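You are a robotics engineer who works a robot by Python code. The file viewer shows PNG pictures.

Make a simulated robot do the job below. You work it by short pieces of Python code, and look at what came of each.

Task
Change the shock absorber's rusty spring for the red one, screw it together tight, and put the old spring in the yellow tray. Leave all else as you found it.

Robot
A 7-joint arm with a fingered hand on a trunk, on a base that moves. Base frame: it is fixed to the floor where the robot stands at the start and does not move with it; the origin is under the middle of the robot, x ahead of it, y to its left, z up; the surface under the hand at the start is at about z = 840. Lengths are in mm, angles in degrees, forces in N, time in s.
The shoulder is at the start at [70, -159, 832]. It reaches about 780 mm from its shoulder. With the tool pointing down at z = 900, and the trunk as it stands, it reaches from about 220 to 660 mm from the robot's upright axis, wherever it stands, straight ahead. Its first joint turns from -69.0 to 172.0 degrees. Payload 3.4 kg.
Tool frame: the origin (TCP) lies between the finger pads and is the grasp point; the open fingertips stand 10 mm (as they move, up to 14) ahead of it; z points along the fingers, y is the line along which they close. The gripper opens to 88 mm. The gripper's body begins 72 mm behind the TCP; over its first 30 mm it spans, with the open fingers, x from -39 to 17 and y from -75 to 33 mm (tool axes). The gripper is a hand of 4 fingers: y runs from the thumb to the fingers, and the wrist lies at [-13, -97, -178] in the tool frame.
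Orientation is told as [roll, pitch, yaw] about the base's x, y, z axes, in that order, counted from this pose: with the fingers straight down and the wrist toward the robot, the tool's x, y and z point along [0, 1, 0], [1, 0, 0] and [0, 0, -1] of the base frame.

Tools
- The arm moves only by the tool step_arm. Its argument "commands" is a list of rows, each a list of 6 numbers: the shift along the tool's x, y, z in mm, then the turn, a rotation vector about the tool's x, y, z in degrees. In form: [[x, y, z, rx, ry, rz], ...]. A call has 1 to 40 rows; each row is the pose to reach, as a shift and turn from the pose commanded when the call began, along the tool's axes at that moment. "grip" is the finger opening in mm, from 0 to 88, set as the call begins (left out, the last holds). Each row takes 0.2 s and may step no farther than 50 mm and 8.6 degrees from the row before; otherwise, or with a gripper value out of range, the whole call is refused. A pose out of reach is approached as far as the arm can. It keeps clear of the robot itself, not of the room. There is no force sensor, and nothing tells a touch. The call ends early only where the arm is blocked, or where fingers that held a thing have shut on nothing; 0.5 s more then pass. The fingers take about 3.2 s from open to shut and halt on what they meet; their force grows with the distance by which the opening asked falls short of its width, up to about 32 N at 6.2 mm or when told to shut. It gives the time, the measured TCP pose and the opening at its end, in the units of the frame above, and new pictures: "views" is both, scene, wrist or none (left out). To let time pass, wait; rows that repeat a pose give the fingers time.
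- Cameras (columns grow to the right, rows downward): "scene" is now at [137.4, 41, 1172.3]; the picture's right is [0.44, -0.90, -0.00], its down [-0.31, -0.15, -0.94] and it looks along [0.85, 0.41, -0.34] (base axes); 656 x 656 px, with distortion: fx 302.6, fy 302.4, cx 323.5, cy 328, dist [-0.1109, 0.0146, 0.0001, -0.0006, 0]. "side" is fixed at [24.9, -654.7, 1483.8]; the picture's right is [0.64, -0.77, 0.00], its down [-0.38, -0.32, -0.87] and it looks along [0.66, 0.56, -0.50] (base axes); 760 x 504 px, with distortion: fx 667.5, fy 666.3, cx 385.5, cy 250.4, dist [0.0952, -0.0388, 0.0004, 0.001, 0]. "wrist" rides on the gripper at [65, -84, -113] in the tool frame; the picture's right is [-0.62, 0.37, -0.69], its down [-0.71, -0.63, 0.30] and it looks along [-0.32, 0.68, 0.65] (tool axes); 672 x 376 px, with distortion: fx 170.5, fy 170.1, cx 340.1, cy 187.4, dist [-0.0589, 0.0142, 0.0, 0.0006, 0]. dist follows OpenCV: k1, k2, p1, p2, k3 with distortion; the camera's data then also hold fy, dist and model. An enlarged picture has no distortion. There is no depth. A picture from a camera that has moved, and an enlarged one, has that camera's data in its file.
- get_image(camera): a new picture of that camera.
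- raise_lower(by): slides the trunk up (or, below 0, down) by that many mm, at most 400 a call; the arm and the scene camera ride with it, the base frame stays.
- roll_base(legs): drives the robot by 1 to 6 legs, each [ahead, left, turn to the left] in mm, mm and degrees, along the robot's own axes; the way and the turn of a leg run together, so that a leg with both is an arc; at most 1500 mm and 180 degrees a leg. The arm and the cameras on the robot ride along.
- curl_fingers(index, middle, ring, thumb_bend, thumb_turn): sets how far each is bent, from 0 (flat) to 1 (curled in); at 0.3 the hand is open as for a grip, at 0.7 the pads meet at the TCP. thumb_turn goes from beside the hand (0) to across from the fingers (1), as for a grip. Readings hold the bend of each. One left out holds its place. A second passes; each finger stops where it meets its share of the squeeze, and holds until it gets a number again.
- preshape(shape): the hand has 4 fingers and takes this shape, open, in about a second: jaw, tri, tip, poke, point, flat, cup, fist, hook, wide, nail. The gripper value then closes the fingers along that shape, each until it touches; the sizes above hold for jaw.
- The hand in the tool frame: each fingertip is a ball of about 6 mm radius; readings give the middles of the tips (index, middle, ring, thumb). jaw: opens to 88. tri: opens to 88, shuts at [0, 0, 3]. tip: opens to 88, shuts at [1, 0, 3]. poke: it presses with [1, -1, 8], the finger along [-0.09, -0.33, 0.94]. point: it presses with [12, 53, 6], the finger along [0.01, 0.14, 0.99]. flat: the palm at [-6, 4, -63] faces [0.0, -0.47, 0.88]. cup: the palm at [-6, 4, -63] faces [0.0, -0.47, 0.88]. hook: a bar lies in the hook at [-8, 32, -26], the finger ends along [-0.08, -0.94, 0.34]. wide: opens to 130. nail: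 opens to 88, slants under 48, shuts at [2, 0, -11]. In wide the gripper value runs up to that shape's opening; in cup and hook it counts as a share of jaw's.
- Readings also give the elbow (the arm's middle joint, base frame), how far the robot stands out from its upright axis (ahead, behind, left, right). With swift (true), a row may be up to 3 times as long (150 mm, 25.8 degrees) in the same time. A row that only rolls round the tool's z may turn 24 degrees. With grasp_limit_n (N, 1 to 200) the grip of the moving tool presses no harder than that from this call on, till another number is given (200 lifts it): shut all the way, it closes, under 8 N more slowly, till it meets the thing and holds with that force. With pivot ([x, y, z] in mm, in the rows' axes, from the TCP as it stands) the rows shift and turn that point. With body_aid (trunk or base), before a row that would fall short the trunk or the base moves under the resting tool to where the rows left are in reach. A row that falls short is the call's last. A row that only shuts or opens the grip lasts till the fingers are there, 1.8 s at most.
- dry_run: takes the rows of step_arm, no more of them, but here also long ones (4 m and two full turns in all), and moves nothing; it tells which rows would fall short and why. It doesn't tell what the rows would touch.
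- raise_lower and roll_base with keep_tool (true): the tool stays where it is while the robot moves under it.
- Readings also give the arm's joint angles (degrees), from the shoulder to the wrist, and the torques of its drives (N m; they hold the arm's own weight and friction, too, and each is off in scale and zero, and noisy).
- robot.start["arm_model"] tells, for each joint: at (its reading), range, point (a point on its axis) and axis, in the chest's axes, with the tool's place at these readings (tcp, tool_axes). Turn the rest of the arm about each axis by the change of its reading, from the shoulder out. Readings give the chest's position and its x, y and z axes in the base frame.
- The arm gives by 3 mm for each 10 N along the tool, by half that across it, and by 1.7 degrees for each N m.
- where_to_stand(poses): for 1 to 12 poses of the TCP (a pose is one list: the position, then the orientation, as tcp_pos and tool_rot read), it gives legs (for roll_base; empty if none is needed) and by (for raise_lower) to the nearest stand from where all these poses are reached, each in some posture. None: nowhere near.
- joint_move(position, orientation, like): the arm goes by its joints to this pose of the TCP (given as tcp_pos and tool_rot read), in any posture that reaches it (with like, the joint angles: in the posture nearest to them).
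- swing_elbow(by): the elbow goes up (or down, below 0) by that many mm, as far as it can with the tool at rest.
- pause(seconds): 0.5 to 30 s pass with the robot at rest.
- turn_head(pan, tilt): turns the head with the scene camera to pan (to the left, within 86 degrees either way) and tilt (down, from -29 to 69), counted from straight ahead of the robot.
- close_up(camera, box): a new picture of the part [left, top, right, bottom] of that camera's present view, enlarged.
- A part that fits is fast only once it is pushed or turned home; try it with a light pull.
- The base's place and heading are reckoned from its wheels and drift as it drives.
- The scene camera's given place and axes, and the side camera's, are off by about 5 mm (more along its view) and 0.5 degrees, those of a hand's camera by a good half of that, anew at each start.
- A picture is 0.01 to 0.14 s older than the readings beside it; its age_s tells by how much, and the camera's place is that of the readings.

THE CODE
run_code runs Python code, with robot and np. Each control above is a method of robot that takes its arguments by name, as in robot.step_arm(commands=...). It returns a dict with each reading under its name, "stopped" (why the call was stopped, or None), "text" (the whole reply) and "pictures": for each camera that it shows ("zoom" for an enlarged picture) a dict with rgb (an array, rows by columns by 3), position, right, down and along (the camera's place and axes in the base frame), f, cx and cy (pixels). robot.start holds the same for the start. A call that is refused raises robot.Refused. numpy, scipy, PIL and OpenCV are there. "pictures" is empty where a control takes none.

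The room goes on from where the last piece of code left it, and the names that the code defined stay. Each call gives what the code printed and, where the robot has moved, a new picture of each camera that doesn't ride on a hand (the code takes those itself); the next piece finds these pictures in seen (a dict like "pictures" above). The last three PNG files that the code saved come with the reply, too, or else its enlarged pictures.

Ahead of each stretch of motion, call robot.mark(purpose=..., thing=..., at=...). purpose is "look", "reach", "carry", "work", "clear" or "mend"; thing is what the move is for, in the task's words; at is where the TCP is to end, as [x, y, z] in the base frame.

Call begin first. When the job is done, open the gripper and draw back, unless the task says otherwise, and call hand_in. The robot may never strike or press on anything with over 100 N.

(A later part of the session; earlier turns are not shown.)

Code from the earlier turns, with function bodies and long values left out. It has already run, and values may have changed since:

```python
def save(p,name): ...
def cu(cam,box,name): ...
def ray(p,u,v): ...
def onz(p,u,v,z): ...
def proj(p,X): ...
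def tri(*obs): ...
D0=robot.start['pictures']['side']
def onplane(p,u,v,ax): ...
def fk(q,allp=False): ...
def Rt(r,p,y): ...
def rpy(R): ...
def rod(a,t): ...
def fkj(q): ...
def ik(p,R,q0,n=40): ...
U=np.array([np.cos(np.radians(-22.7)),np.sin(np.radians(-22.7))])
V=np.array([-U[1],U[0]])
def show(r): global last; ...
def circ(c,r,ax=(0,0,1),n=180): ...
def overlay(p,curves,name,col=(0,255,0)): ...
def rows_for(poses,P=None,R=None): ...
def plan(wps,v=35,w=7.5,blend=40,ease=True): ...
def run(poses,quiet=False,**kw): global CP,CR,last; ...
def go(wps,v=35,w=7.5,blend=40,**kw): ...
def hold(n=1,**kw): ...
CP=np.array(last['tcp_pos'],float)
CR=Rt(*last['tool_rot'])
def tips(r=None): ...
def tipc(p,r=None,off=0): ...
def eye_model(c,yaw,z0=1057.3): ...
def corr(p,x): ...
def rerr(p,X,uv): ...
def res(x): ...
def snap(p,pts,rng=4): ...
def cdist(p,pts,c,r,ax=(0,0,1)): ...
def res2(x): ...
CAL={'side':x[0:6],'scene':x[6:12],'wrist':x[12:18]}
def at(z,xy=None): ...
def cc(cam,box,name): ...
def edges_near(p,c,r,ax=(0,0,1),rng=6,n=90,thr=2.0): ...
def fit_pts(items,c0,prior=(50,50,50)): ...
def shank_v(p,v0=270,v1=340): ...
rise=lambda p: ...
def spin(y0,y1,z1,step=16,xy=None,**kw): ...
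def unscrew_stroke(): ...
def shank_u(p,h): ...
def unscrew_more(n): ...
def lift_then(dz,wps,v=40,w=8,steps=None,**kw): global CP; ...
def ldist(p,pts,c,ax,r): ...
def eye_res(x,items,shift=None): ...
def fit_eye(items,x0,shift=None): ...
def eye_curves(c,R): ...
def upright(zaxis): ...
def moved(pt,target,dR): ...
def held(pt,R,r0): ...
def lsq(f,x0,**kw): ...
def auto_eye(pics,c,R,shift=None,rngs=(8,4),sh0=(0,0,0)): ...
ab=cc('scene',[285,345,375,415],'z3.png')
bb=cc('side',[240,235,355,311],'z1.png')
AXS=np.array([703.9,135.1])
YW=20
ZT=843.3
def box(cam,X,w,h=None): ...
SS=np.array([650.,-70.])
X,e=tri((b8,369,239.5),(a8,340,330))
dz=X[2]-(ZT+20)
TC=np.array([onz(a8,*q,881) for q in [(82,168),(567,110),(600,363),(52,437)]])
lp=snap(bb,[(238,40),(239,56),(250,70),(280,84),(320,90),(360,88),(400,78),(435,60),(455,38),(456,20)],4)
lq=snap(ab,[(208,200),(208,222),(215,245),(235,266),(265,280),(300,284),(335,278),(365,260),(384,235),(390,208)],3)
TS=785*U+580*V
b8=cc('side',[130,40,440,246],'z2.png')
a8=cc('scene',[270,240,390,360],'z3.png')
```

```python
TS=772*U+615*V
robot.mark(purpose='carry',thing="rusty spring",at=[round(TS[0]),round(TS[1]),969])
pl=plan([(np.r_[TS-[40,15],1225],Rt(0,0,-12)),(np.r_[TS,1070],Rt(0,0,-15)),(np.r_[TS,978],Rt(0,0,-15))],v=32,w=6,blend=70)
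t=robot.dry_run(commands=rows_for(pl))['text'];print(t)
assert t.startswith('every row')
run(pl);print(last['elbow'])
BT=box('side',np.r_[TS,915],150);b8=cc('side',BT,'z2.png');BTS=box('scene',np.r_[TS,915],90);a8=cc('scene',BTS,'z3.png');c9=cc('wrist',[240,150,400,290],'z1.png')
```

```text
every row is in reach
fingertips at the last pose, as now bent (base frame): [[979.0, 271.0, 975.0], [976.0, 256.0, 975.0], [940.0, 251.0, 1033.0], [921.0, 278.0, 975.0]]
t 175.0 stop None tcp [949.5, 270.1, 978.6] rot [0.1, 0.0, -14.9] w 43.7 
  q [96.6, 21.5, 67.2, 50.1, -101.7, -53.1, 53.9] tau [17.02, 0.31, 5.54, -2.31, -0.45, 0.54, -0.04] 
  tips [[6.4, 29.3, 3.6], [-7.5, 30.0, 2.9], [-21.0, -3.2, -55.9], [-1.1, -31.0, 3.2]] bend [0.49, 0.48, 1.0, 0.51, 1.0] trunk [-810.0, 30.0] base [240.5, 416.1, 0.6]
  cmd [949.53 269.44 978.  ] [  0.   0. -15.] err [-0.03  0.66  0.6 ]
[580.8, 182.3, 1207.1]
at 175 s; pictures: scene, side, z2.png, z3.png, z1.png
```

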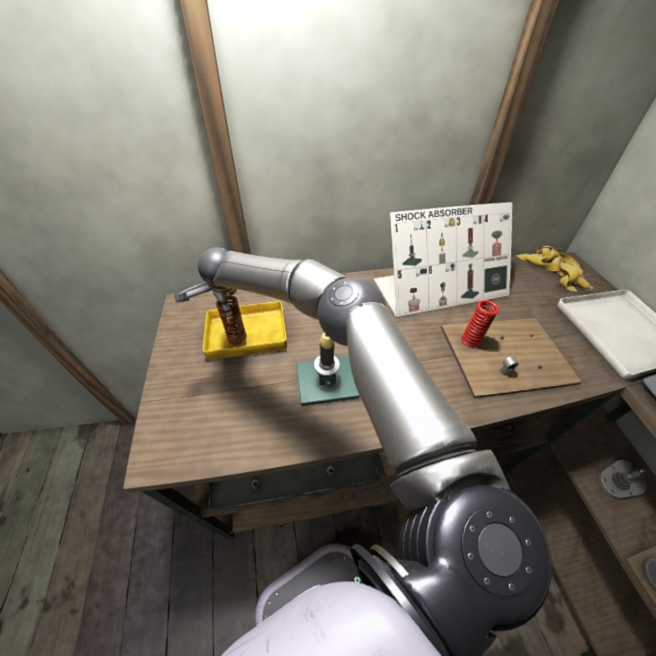

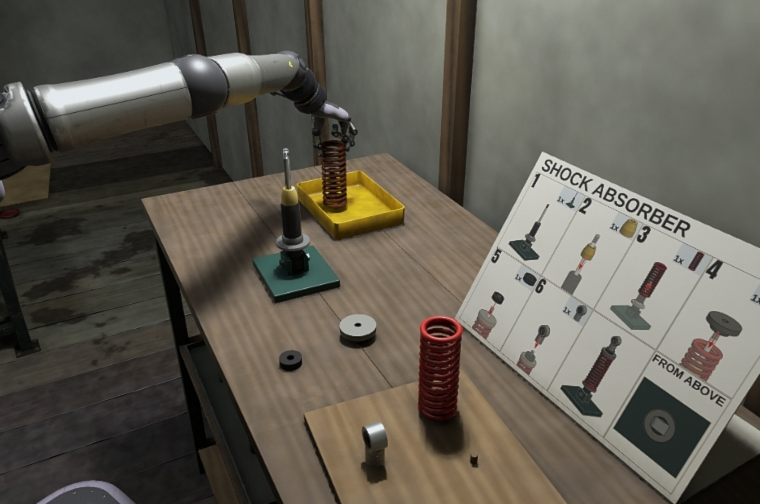

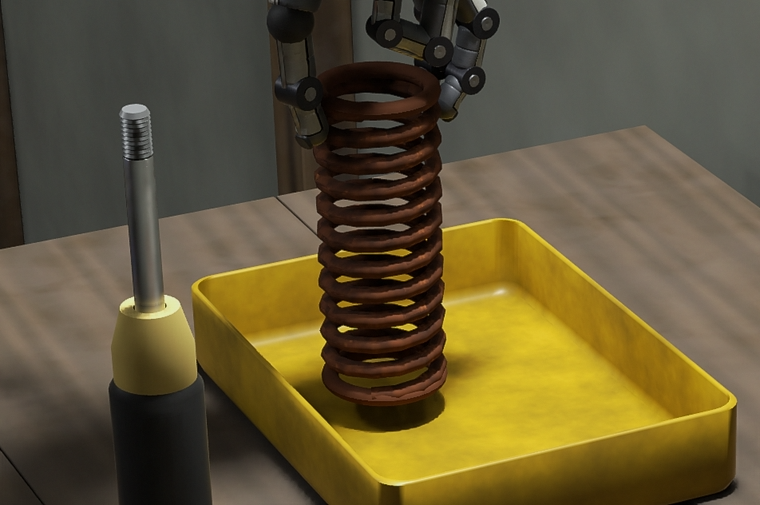

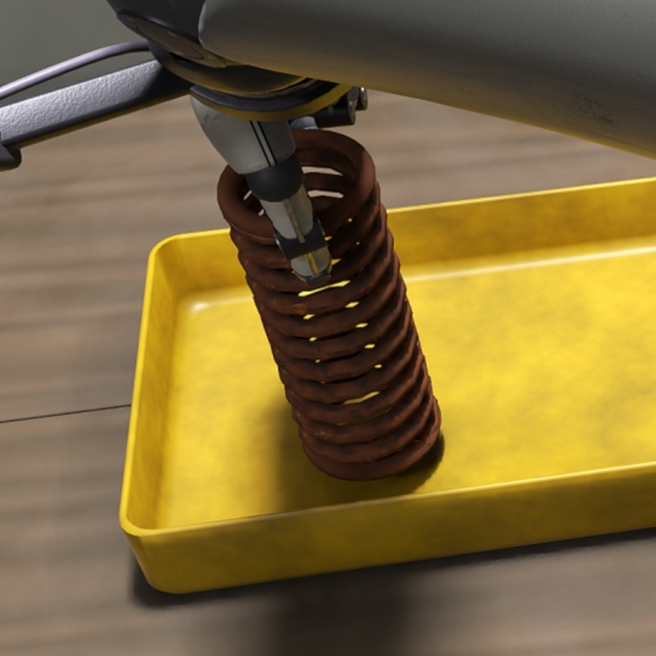

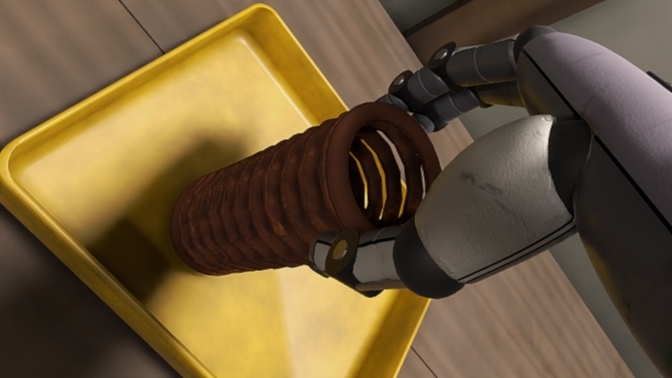

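```python
B,e=tri((b8,384,378),(a8,371,431));T_,e2=tri((b8,379,88),(a8,297,183));print(B,e,T_,e2)
dz=B[2]-3.2-845.0;print(dz);assert 7<dz<16
go([(CP-[0,0,dz],CR)],v=4)
b9=cc('side',BT,'z2.png');a9=cc('scene',BTS,'z3.png')
BR=box('side',[586,-270,920],200);br=cc('side',BR,'z1.png')
```

```text
[948.89 270.59 858.25] [0.5117605760823383, 0.5117605760825533] [950.09 268.6  988.38] [0.5841668293883305, 0.5841668293880938]
10.053132458305413
t 176.3 stop None tcp [948.5, 269.9, 967.9] rot [0.1, 0.0, -14.9] w 44.4 
  q [94.7, 21.7, 69.3, 49.9, -104.1, -53.1, 54.3] tau [16.39, -0.32, 5.45, -1.85, -0.52, 0.62, 0.0] 
  tips [[7.2, 28.4, 4.5], [-7.5, 30.0, 2.9], [-21.0, -3.2, -55.9], [0.9, -28.9, 2.8]] bend [0.48, 0.49, 1.0, 0.5, 0.99] trunk [-810.0, 30.0] base [240.5, 416.1, 0.6]
  cmd [949.53 269.44 967.95] [  0.   0. -15.] err [-1.03  0.46 -0.05]
at 176 s; pictures: scene, side, z2.png, z3.png, z1.png
```

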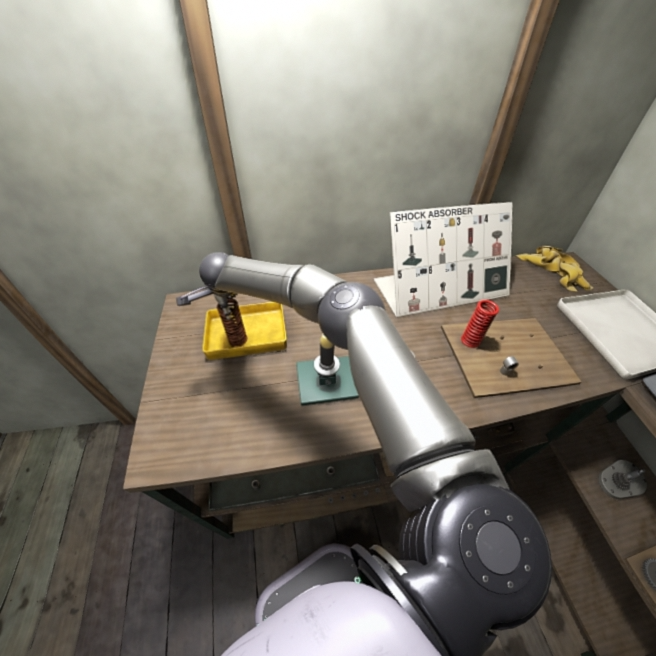

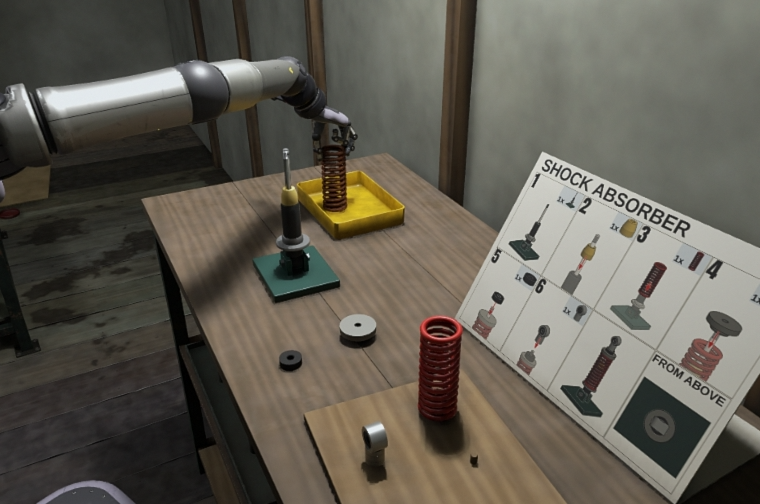

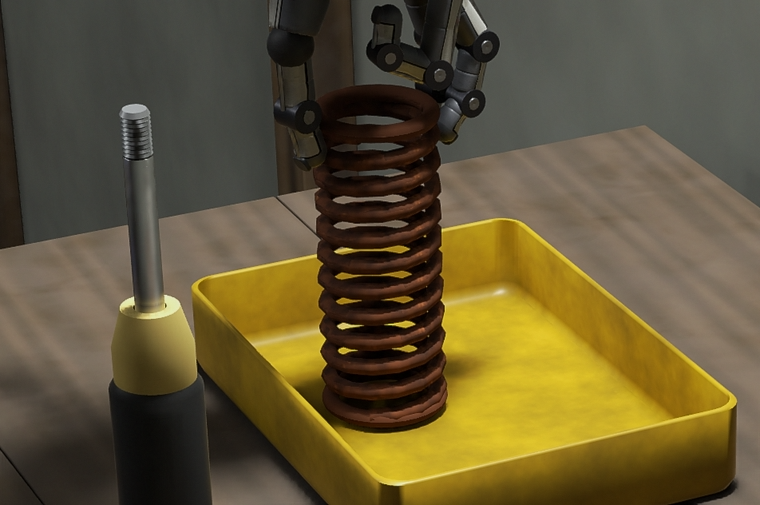

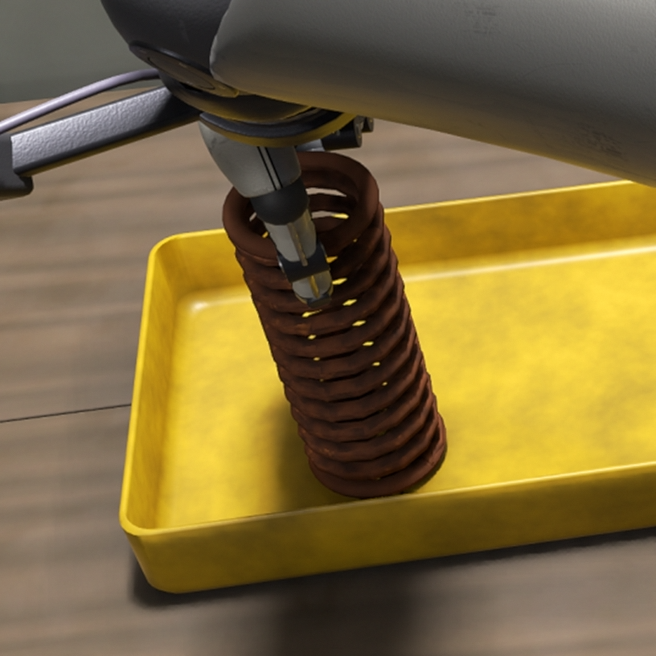

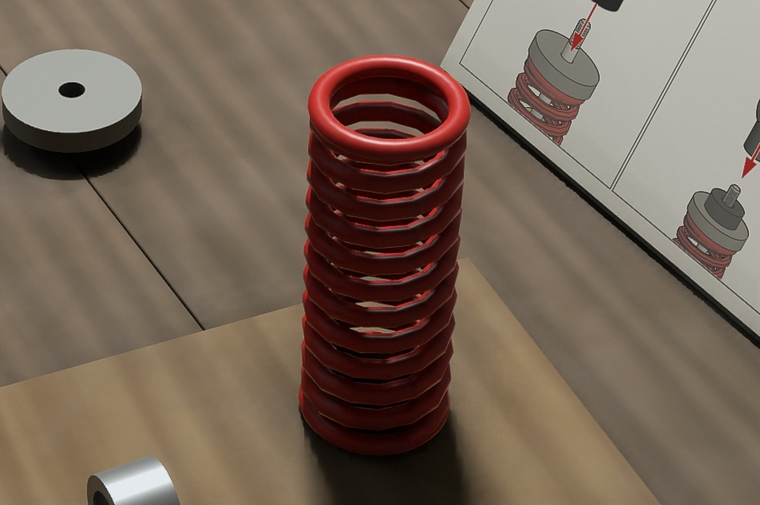

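```python
run([(CP-[0,0,1.5],CR)])
robot.mark(purpose='clear',thing="rusty spring",at=[950,269,1040])
hold(1,grip=78)
b9=cc('side',BT,'z2.png')
BRS=box('scene',[586,-270,920],70);ar=cc('scene',BRS,'z3.png')
Dc=corr(D0,CAL['side']);sg=[onz(Dc,*q,ZT) for q in [(456,318),(674,503)]];print(sg,[s[:2]@U for s in sg],[s[:2]@V for s in sg],np.array([586,-270])@U)
```

```text
t 177.0 stop None tcp [947.7, 269.9, 968.0] rot [0.2, -0.1, -14.9] w 44.4 
  q [94.6, 21.7, 69.2, 49.9, -104.2, -52.9, 54.4] tau [15.44, -0.73, 4.96, -2.2, -0.43, 0.55, 0.01] 
  tips [[7.2, 28.4, 4.5], [-7.5, 30.0, 2.9], [-21.0, -3.2, -55.9], [0.9, -28.9, 2.8]] bend [0.48, 0.49, 1.0, 0.51, 0.99] trunk [-810.0, 30.0] base [240.5, 416.1, 0.6]
  cmd [949.53 269.44 966.45] [  0.   0. -15.] err [-1.83  0.46  1.55]
t 178.4 stop None tcp [947.9, 269.5, 967.6] rot [0.1, -0.1, -14.9] w 79.2 
  q [94.4, 21.5, 69.2, 49.4, -104.0, -52.8, 54.0] tau [14.05, 0.05, 4.49, -1.56, -0.23, 0.34, -0.05] 
  tips [[7.7, 45.0, 3.4], [-6.9, 45.1, 3.7], [-20.8, -5.9, -47.1], [-0.4, -45.9, 3.1]] bend [0.35, 0.35, 0.95, 0.33, 0.98] trunk [-810.0, 30.0] base [240.5, 416.0, 0.6]
  cmd [949.53 269.44 966.45] [  0.   0. -15.] err [-1.63  0.06  1.15]
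[array([ 783.13, -163.24,  843.3 ]), array([ 646.77, -560.32,  843.3 ])] [np.float64(785.4636016726648), np.float64(812.8994548442392)] [np.float64(151.6206243001058), np.float64(-267.3261733668869)] 644.8019518489264
at 178 s; pictures: scene, side, z2.png, z3.png
```

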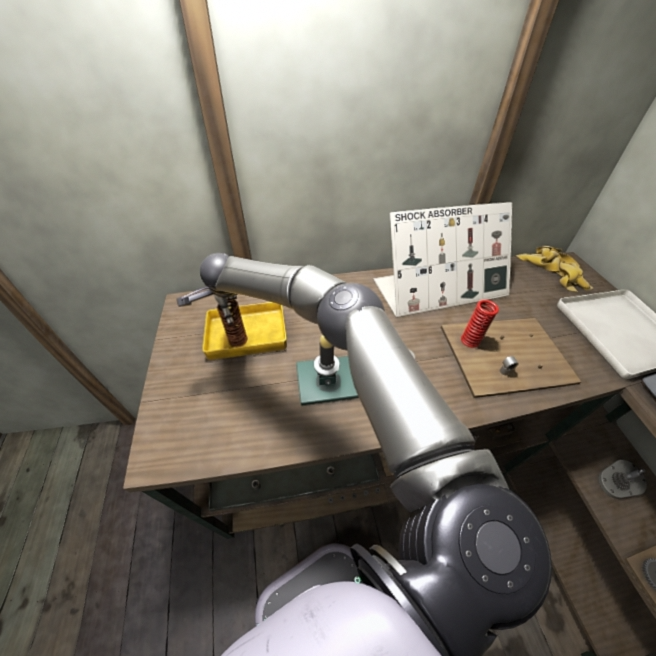

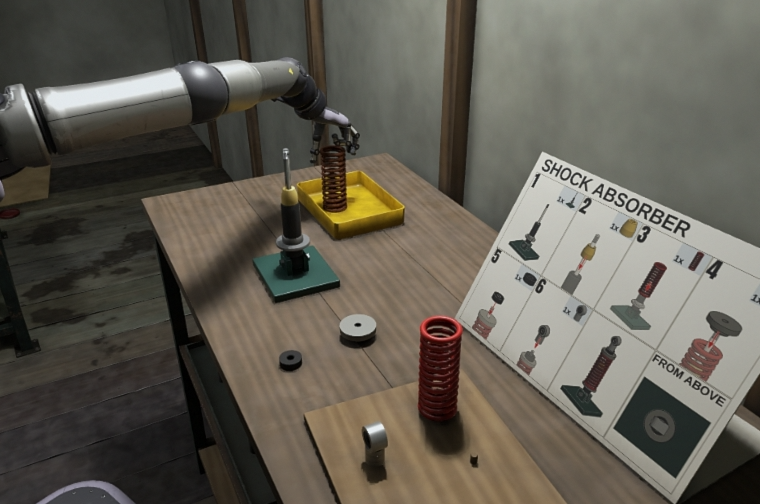

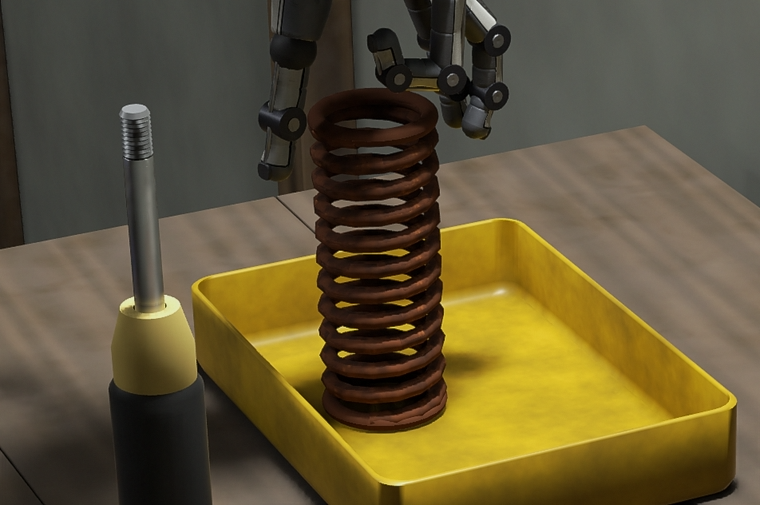

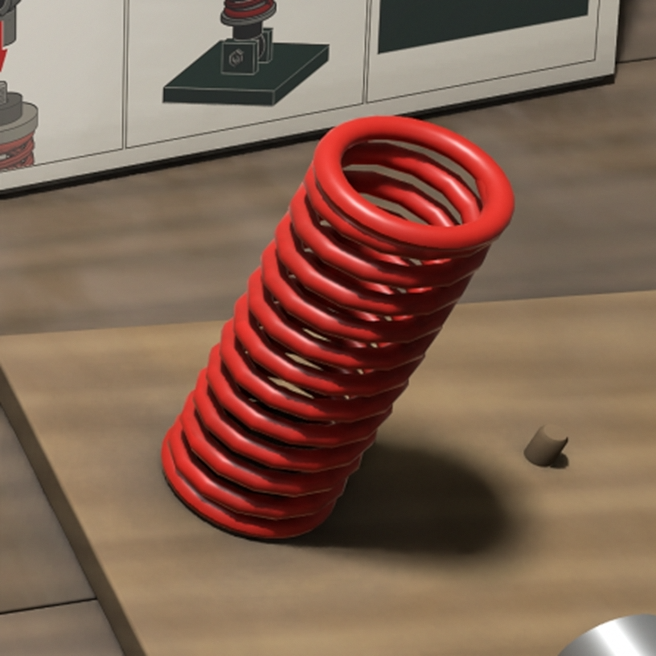

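```python
RT,e=tri((br,389,108),(ar,413,182));print(RT,e)
robot.mark(purpose='reach',thing="red spring",at=[round(RT[0]),round(RT[1]),975])
pl=plan([(CP+[0,0,90],CR),(np.r_[830,200,1170],Rt(0,0,-15)),(np.r_[690,0,1160],Rt(0,0,-20)),(np.r_[RT[:2],1075],Rt(0,0,-25)),(np.r_[RT[:2],RT[2]-8.5],Rt(0,0,-25))],v=38,w=6,blend=45)
t=robot.dry_run(commands=rows_for(pl))['text'];print(t)
assert t.startswith('every row')
run(pl)
b8=cc('side',BR,'z2.png');a8=cc('scene',BRS,'z3.png');c8=cc('wrist',[240,150,400,290],'z1.png')
overlay(b8,tipc(b8),'z2.png');overlay(a8,tipc(a8),'z3.png');overlay(c8,tipc(c8)+[circ(RT,23.3)],'z1.png')
```

```text
[ 584.32 -270.17  984.69] [0.16251189084325285, 0.1625118908436268]
every row is in reach
fingertips at the last pose, as now bent (base frame): [[628.0, -281.0, 971.0], [622.0, -295.0, 971.0], [569.0, -286.0, 1022.0], [542.0, -250.0, 972.0]]
t 185.1 stop None tcp [583.8, -271.0, 975.3] rot [-0.1, -0.2, -25.0] w 79.1 
  q [134.8, 104.0, 56.2, 58.3, -91.5, -58.0, -20.5] tau [3.15, -14.64, 5.14, 0.38, 0.22, 0.48, -0.07] 
  tips [[6.9, 44.2, 5.0], [-6.9, 45.1, 3.7], [-20.8, -5.9, -47.1], [-0.4, -45.9, 3.1]] bend [0.35, 0.35, 0.95, 0.33, 0.98] trunk [-810.0, 30.0] base [240.5, 416.1, 0.6]
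  cmd [ 584.32 -270.17  976.19] [  0.   0. -25.] err [-0.52 -0.83 -0.89]
at 185 s; pictures: scene, side, z2.png, z3.png, z1.png
```

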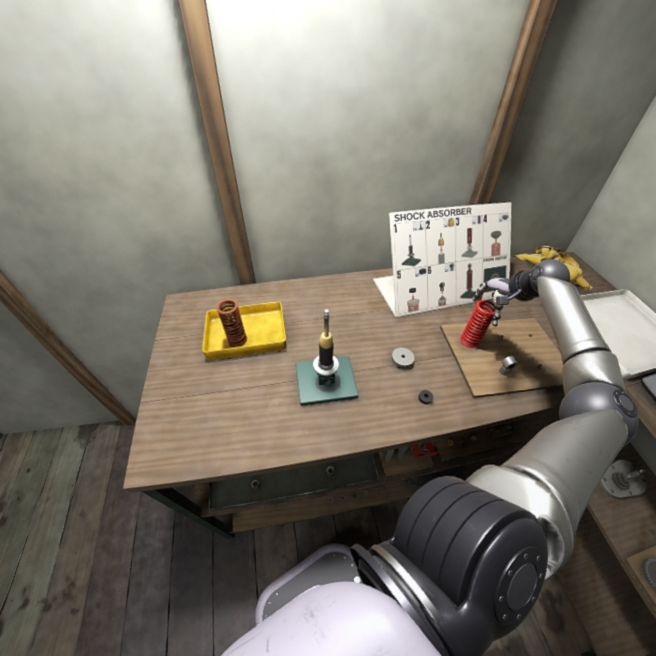

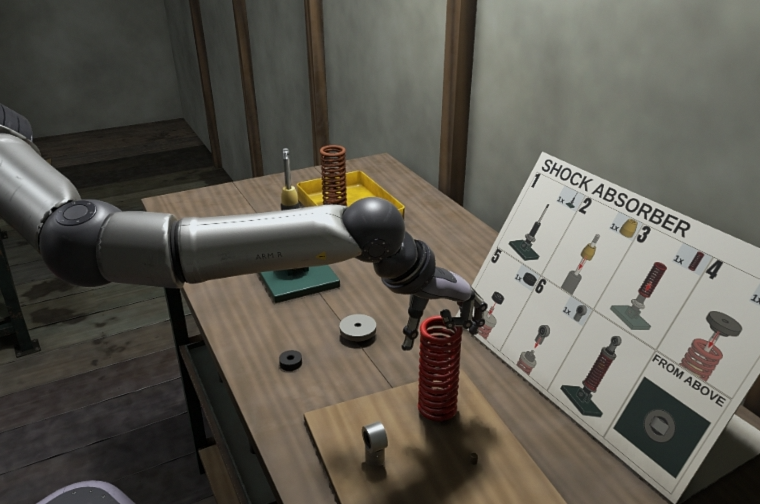

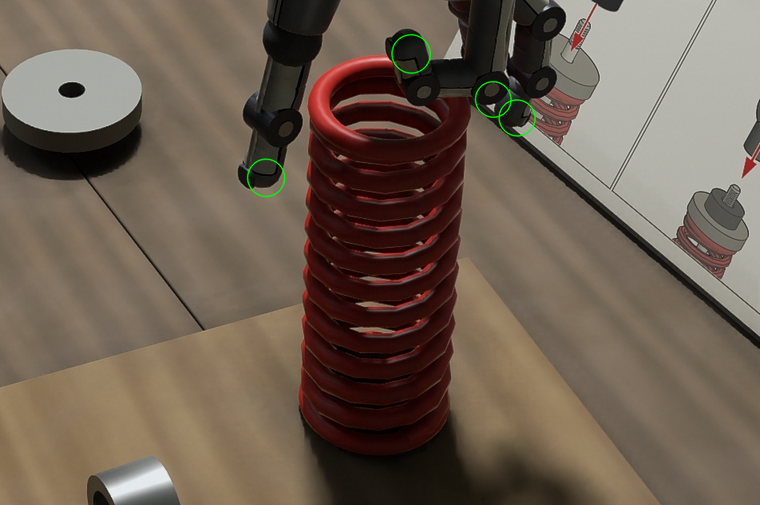

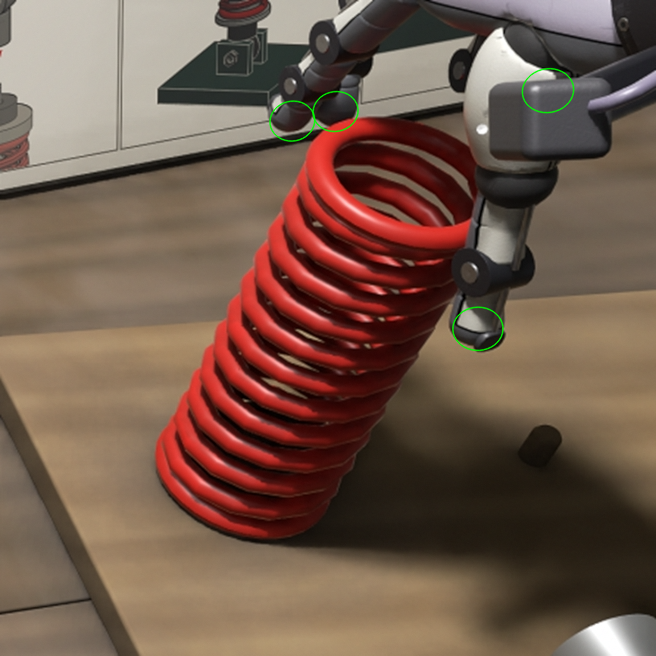

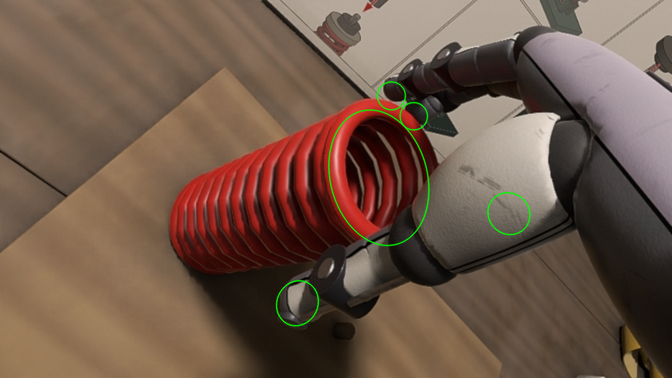

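```python
hold(1,grip=0,grasp_limit_n=16)
assert 38<last['width']<54
robot.mark(purpose='carry',thing="red spring",at=[704,135,1039])
lift_then(30,[(CP+[0,0,110],CR),(np.r_[650,-60,1235],Rt(0,0,0)),(at(1231,[704.2,134.6]),Rt(0,0,YW))],v=32,w=6,steps=10)
BD3=[170,35,410,195];BS3=[275,215,385,325]
b8=cc('side',BD3,'z2.png');a8=cc('scene',BS3,'z3.png');c8=cc('wrist',[240,150,400,290],'z1.png')
```

```text
t 187.6 stop None tcp [584.0, -270.9, 975.2] rot [-0.1, -0.2, -25.0] w 45.6 
  q [134.7, 104.0, 56.2, 58.5, -91.6, -57.9, -20.4] tau [2.23, -13.37, 5.37, 1.0, 0.22, 0.34, 0.01] 
  tips [[6.3, 29.9, 3.3], [-7.2, 29.0, 4.1], [-21.4, -6.5, -49.9], [-0.2, -30.2, 2.9]] bend [0.49, 0.49, 0.99, 0.49, 1.0] trunk [-810.0, 30.0] base [240.4, 416.0, 0.6]
  cmd [ 584.32 -270.17  976.19] [  0.   0. -25.] err [-0.32 -0.73 -0.99]
t 193.7 stop None tcp [703.0, 135.6, 1230.5] rot [0.1, 0.1, 20.0] w 45.0 
  q [134.4, 74.7, 80.3, 99.7, -77.4, -83.9, 8.5] tau [8.9, -8.09, 7.33, -1.71, -0.01, 0.69, -0.03] 
  tips [[7.8, 28.7, 4.1], [-7.1, 28.2, 3.1], [-22.1, -4.6, -55.4], [-0.2, -30.2, 2.9]] bend [0.49, 0.49, 1.0, 0.49, 1.0] trunk [-810.0, 30.0] base [240.5, 416.1, 0.6]
  cmd [ 704.2  134.6 1231. ] [ 0.  0. 20.] err [-1.2  1.  -0.5]
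at 194 s; pictures: scene, side, z2.png, z3.png, z1.png
```

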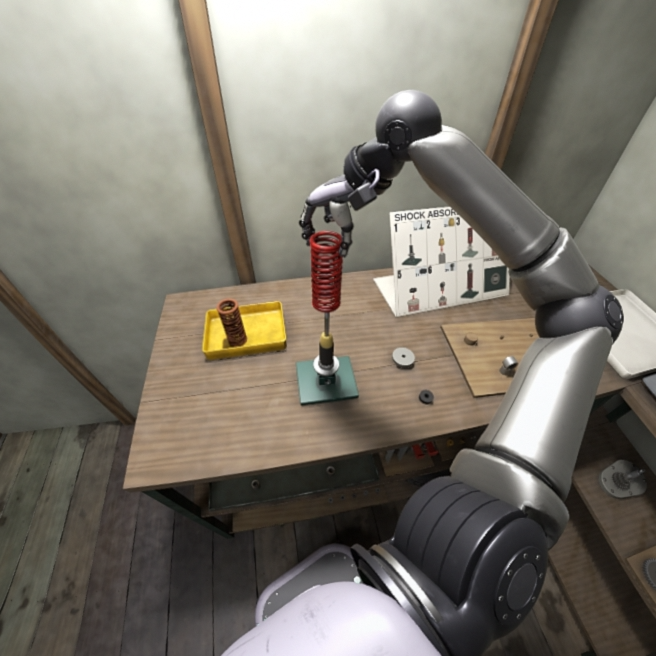

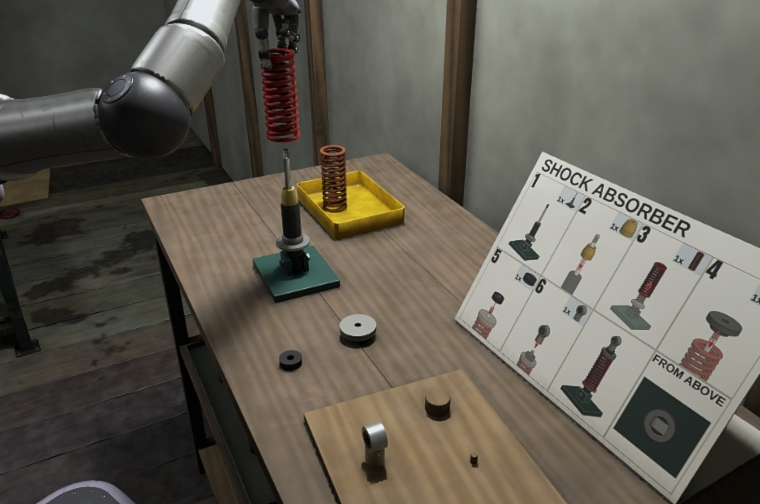

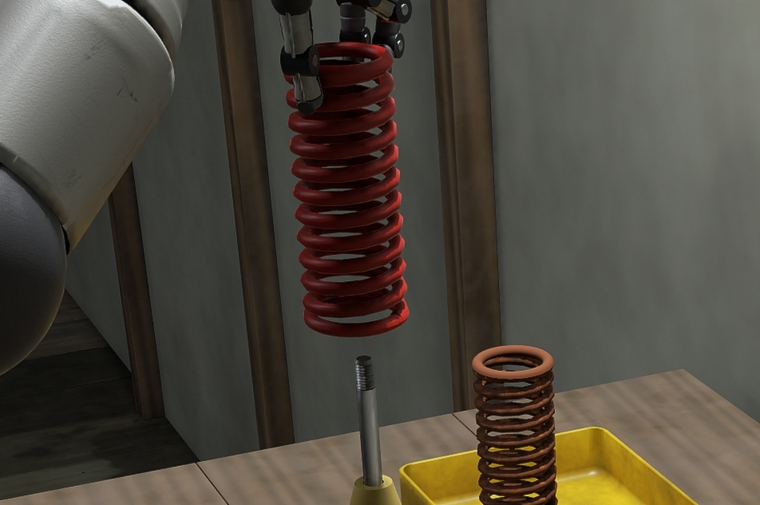

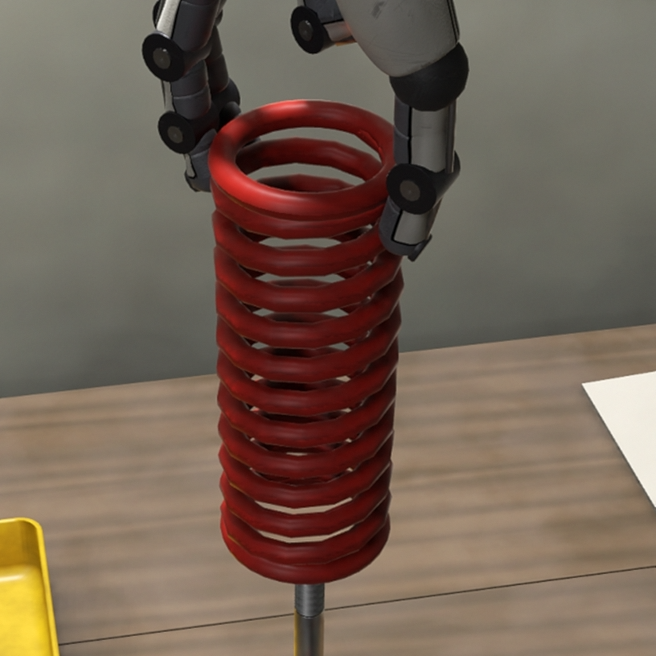

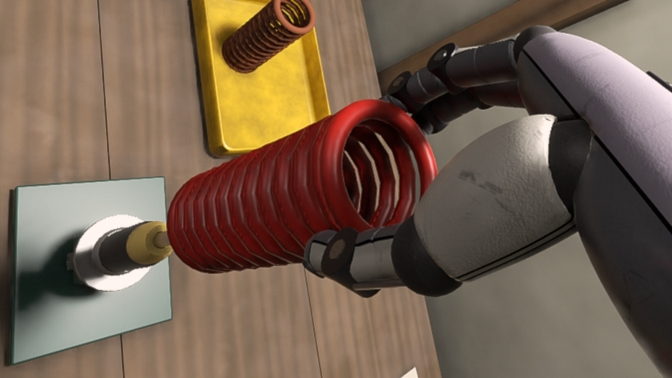

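```python
B,e=tri((b8,356,316),(a8,305.5,522));T_,e2=tri((b8,336,59),(a8,309,152));print(B,e,T_,e2)
ax=(T_-B)/np.linalg.norm(T_-B);print('tilt',np.degrees(ax[:2]))
assert np.linalg.norm(B[:2]-AXS)<8
dR=upright(ax)
p1=moved(B,np.r_[AXS,1075],dR);p2=moved(B,np.r_[AXS,942],dR)
go([p1,p2],v=16,w=2)
BD4=[200,140,380,260];BS4=[287,295,367,380]
b8=cc('side',BD4,'z2.png');a8=cc('scene',BS4,'z3.png');c8=cc('wrist',[240,150,400,290],'z1.png')
```

```text
[ 703.42  137.43 1110.12] [0.4350015504029811, 0.4350015504031609] [ 703.68  137.3  1239.83] [0.48144566005487455, 0.4814456600547545]
tilt [ 0.12 -0.06]
t 196.8 stop None tcp [701.9, 134.1, 1062.5] rot [0.1, 0.1, 20.0] w 45.0 
  q [123.1, 88.2, 66.7, 116.0, -90.8, -61.9, 9.9] tau [7.15, -6.55, 7.74, -0.61, -0.12, 0.82, -0.01] 
  tips [[7.8, 28.7, 4.1], [-7.1, 28.2, 3.1], [-22.1, -4.6, -55.4], [-0.2, -30.2, 2.9]] bend [0.49, 0.49, 1.0, 0.49, 1.0] trunk [-810.0, 30.0] base [240.5, 416.1, 0.6]
  cmd [ 704.44  132.39 1062.88] [-0.09 -0.09 20.  ] err [-2.54  1.71 -0.38]
at 197 s; pictures: scene, side, z2.png, z3.png, z1.png
```

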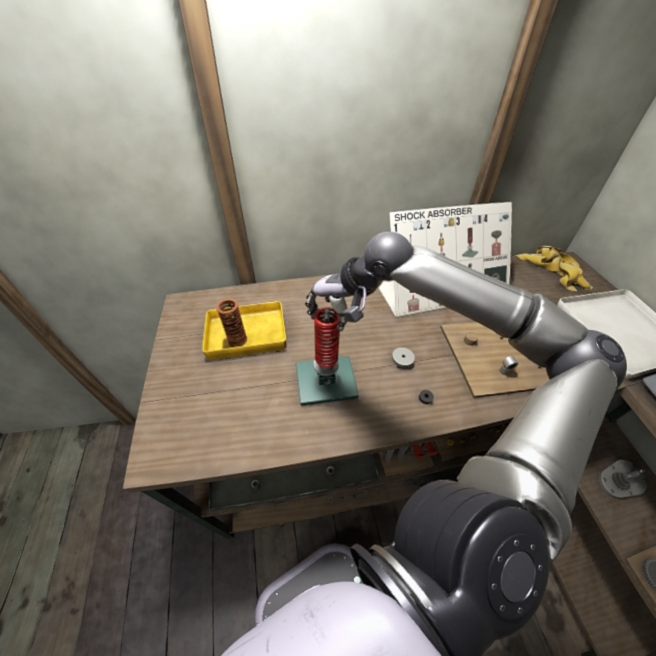

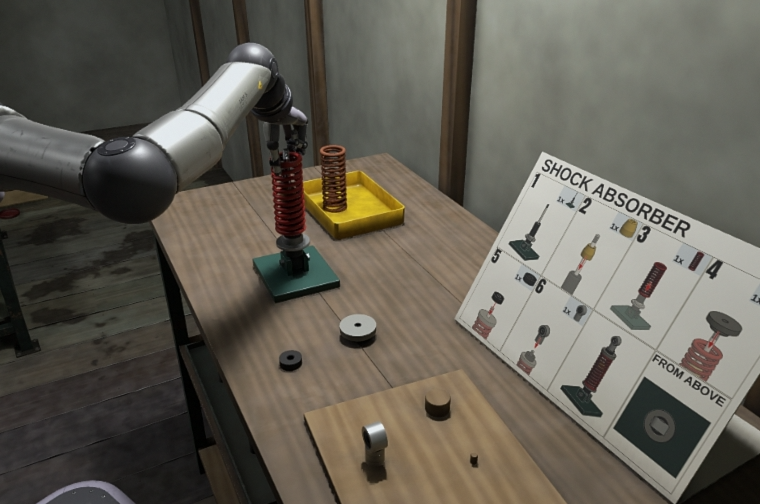

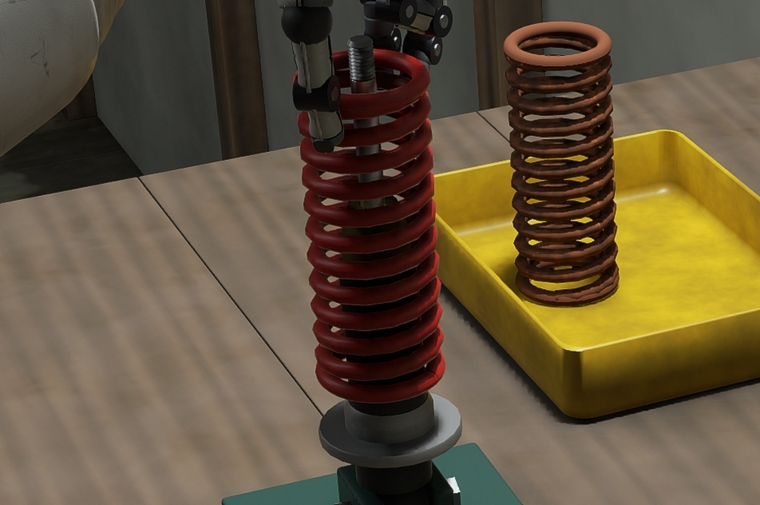

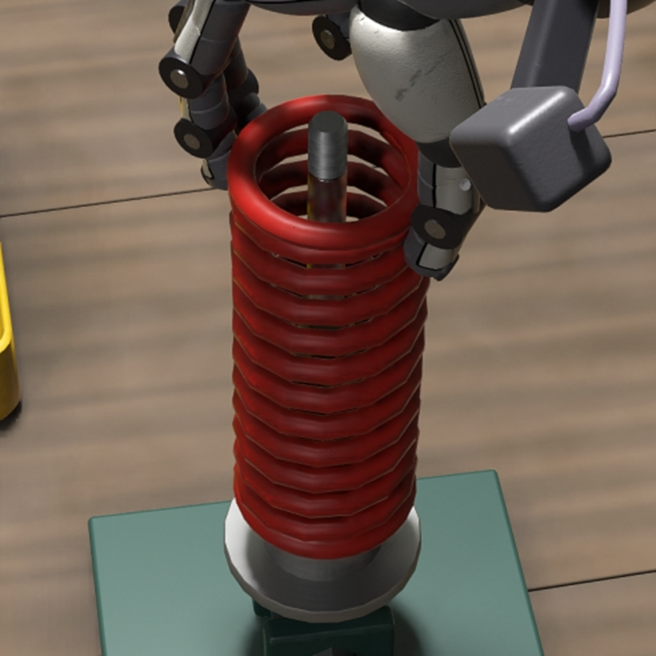

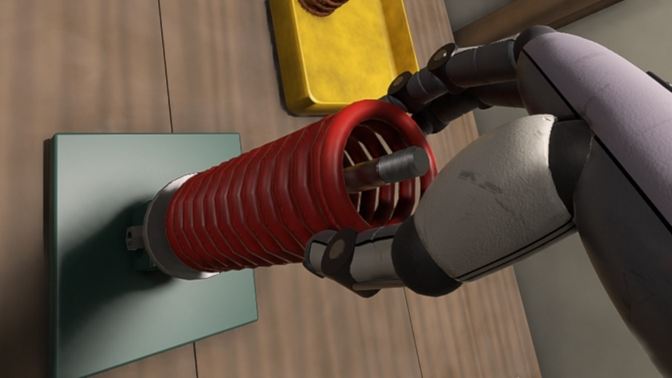

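```python
B,e=tri((b8,381,371),(a8,325,487));T_,e2=tri((b8,361,81),(a8,327.5,171));print(B,e,T_,e2)
d=np.r_[np.array([704.0,134.9])-B[:2],0];dz=B[2]-920.7+1.0;print(d,dz)
assert np.linalg.norm(d)<4 and 18<dz<26
go([(CP+d+[0,0,-5],CR),(CP+d+[0,0,-dz],CR)],v=6,blend=4)
b8=cc('side',BD4,'z2.png');a8=cc('scene',BS4,'z3.png');c8=cc('wrist',[240,150,400,290],'z1.png')
```

```text
[701.82 136.16 941.27] [0.055742570982730555, 0.055742570982732526] [ 703.32  135.54 1070.12] [0.300531377065792, 0.30053137706566674]
[ 2.18 -1.26  0.  ] 21.569049370642688
t 198.4 stop None tcp [704.7, 132.9, 1042.3] rot [0.1, 0.1, 20.0] w 45.0 
  q [121.3, 88.5, 64.6, 116.0, -92.5, -58.4, 9.6] tau [7.27, -6.47, 7.96, -0.5, -0.09, 0.82, -0.01] 
  tips [[7.8, 28.7, 4.1], [-7.1, 28.2, 3.1], [-22.1, -4.6, -55.4], [-0.2, -30.2, 2.9]] bend [0.49, 0.49, 1.0, 0.49, 1.0] trunk [-810.0, 30.0] base [240.5, 416.1, 0.6]
  cmd [ 706.62  131.13 1041.31] [-0.09 -0.09 20.  ] err [-1.92  1.77  0.99]
at 198 s; pictures: scene, side, z2.png, z3.png, z1.png
```

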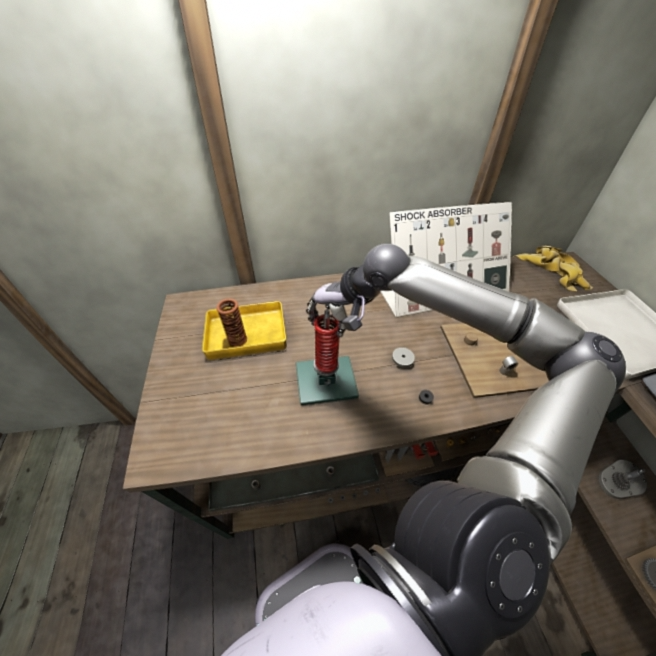

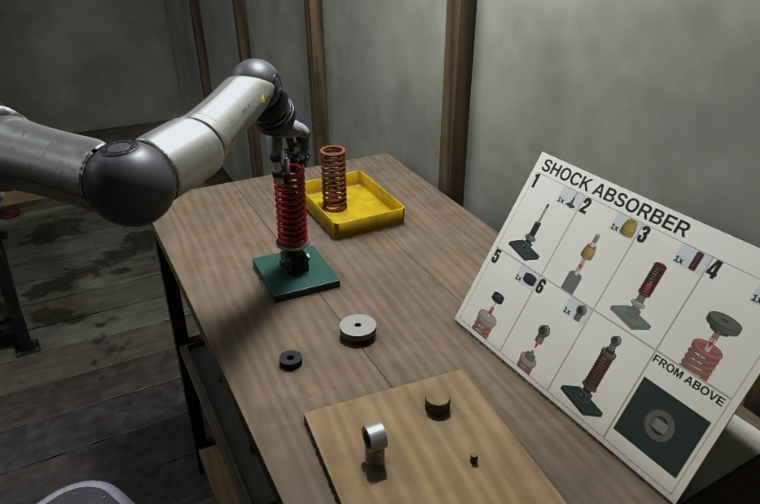

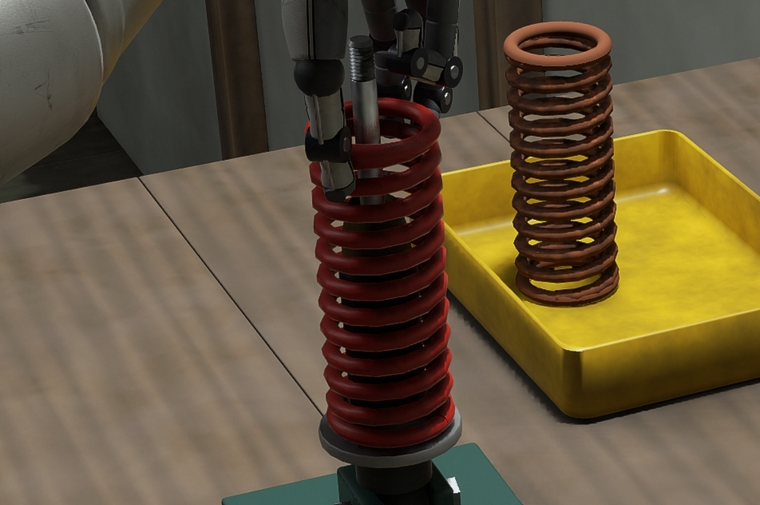

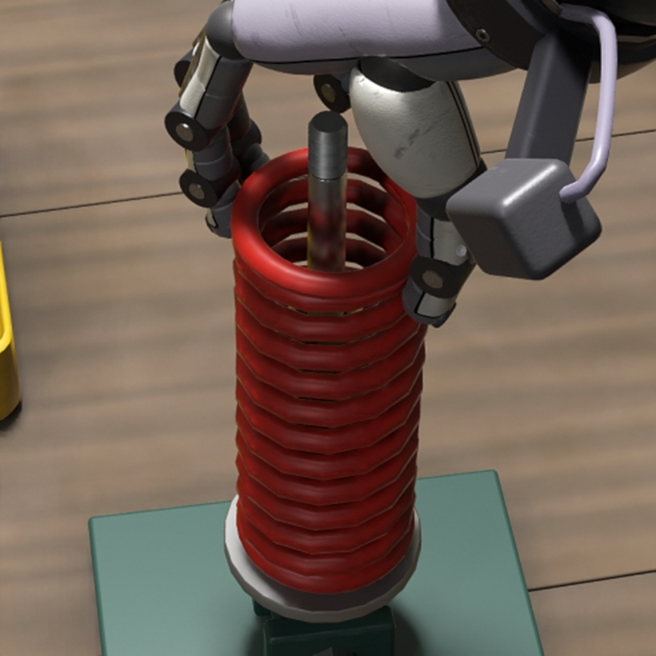

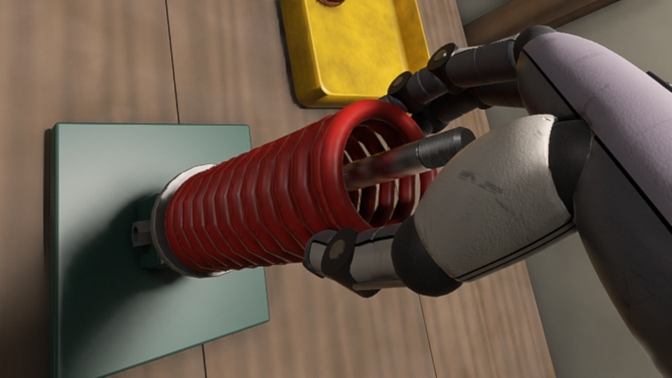

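```python
print(tri((b8,372,128),(a8,328,221)))
run([(CP+[-1.0,0.6,-1.3],CR),(CP+[-1.5,0.9,-3.0],CR)])
robot.mark(purpose='clear',thing="red spring",at=[704,135,1130])
hold(1,grip=78)
b8=cc('side',BD4,'z2.png');a8=cc('scene',BS4,'z3.png')
BSS=box('scene',np.r_[SS,863],50);BSD=box('side',np.r_[SS,863],126)
asx=cc('scene',BSS,'z1.png')
```

```text
(array([ 705.29,  133.9 , 1049.66]), [0.10563050368244045, 0.10563050368244474])
t 198.9 stop None tcp [704.6, 132.0, 1039.4] rot [0.1, 0.0, 20.0] w 45.0 
  q [121.2, 88.7, 64.5, 116.2, -92.8, -58.2, 9.6] tau [6.57, -6.06, 7.28, -0.57, -0.14, 0.65, -0.02] 
  tips [[7.8, 28.7, 4.1], [-7.1, 28.2, 3.1], [-22.1, -4.6, -55.4], [-0.2, -30.2, 2.9]] bend [0.49, 0.49, 1.0, 0.49, 1.0] trunk [-810.0, 30.0] base [240.5, 416.1, 0.6]
  cmd [ 705.12  132.03 1038.31] [-0.09 -0.09 20.  ] err [-0.52 -0.03  1.09]
t 200.9 stop None tcp [704.1, 132.0, 1039.2] rot [0.0, 0.0, 20.1] w 79.6 
  q [121.0, 88.8, 64.2, 116.3, -93.0, -57.8, 9.6] tau [5.38, -7.0, 5.97, -0.84, 0.0, 0.5, -0.08] 
  tips [[7.5, 44.5, 4.4], [-7.1, 45.2, 4.3], [-21.3, -5.3, -47.6], [-0.4, -46.1, 2.8]] bend [0.34, 0.34, 0.95, 0.33, 0.97] trunk [-810.0, 30.0] base [240.5, 416.0, 0.6]
  cmd [ 705.12  132.03 1038.31] [-0.09 -0.09 20.  ] err [-1.02 -0.03  0.89]
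at 201 s; pictures: scene, side, z2.png, z3.png, z1.png
```

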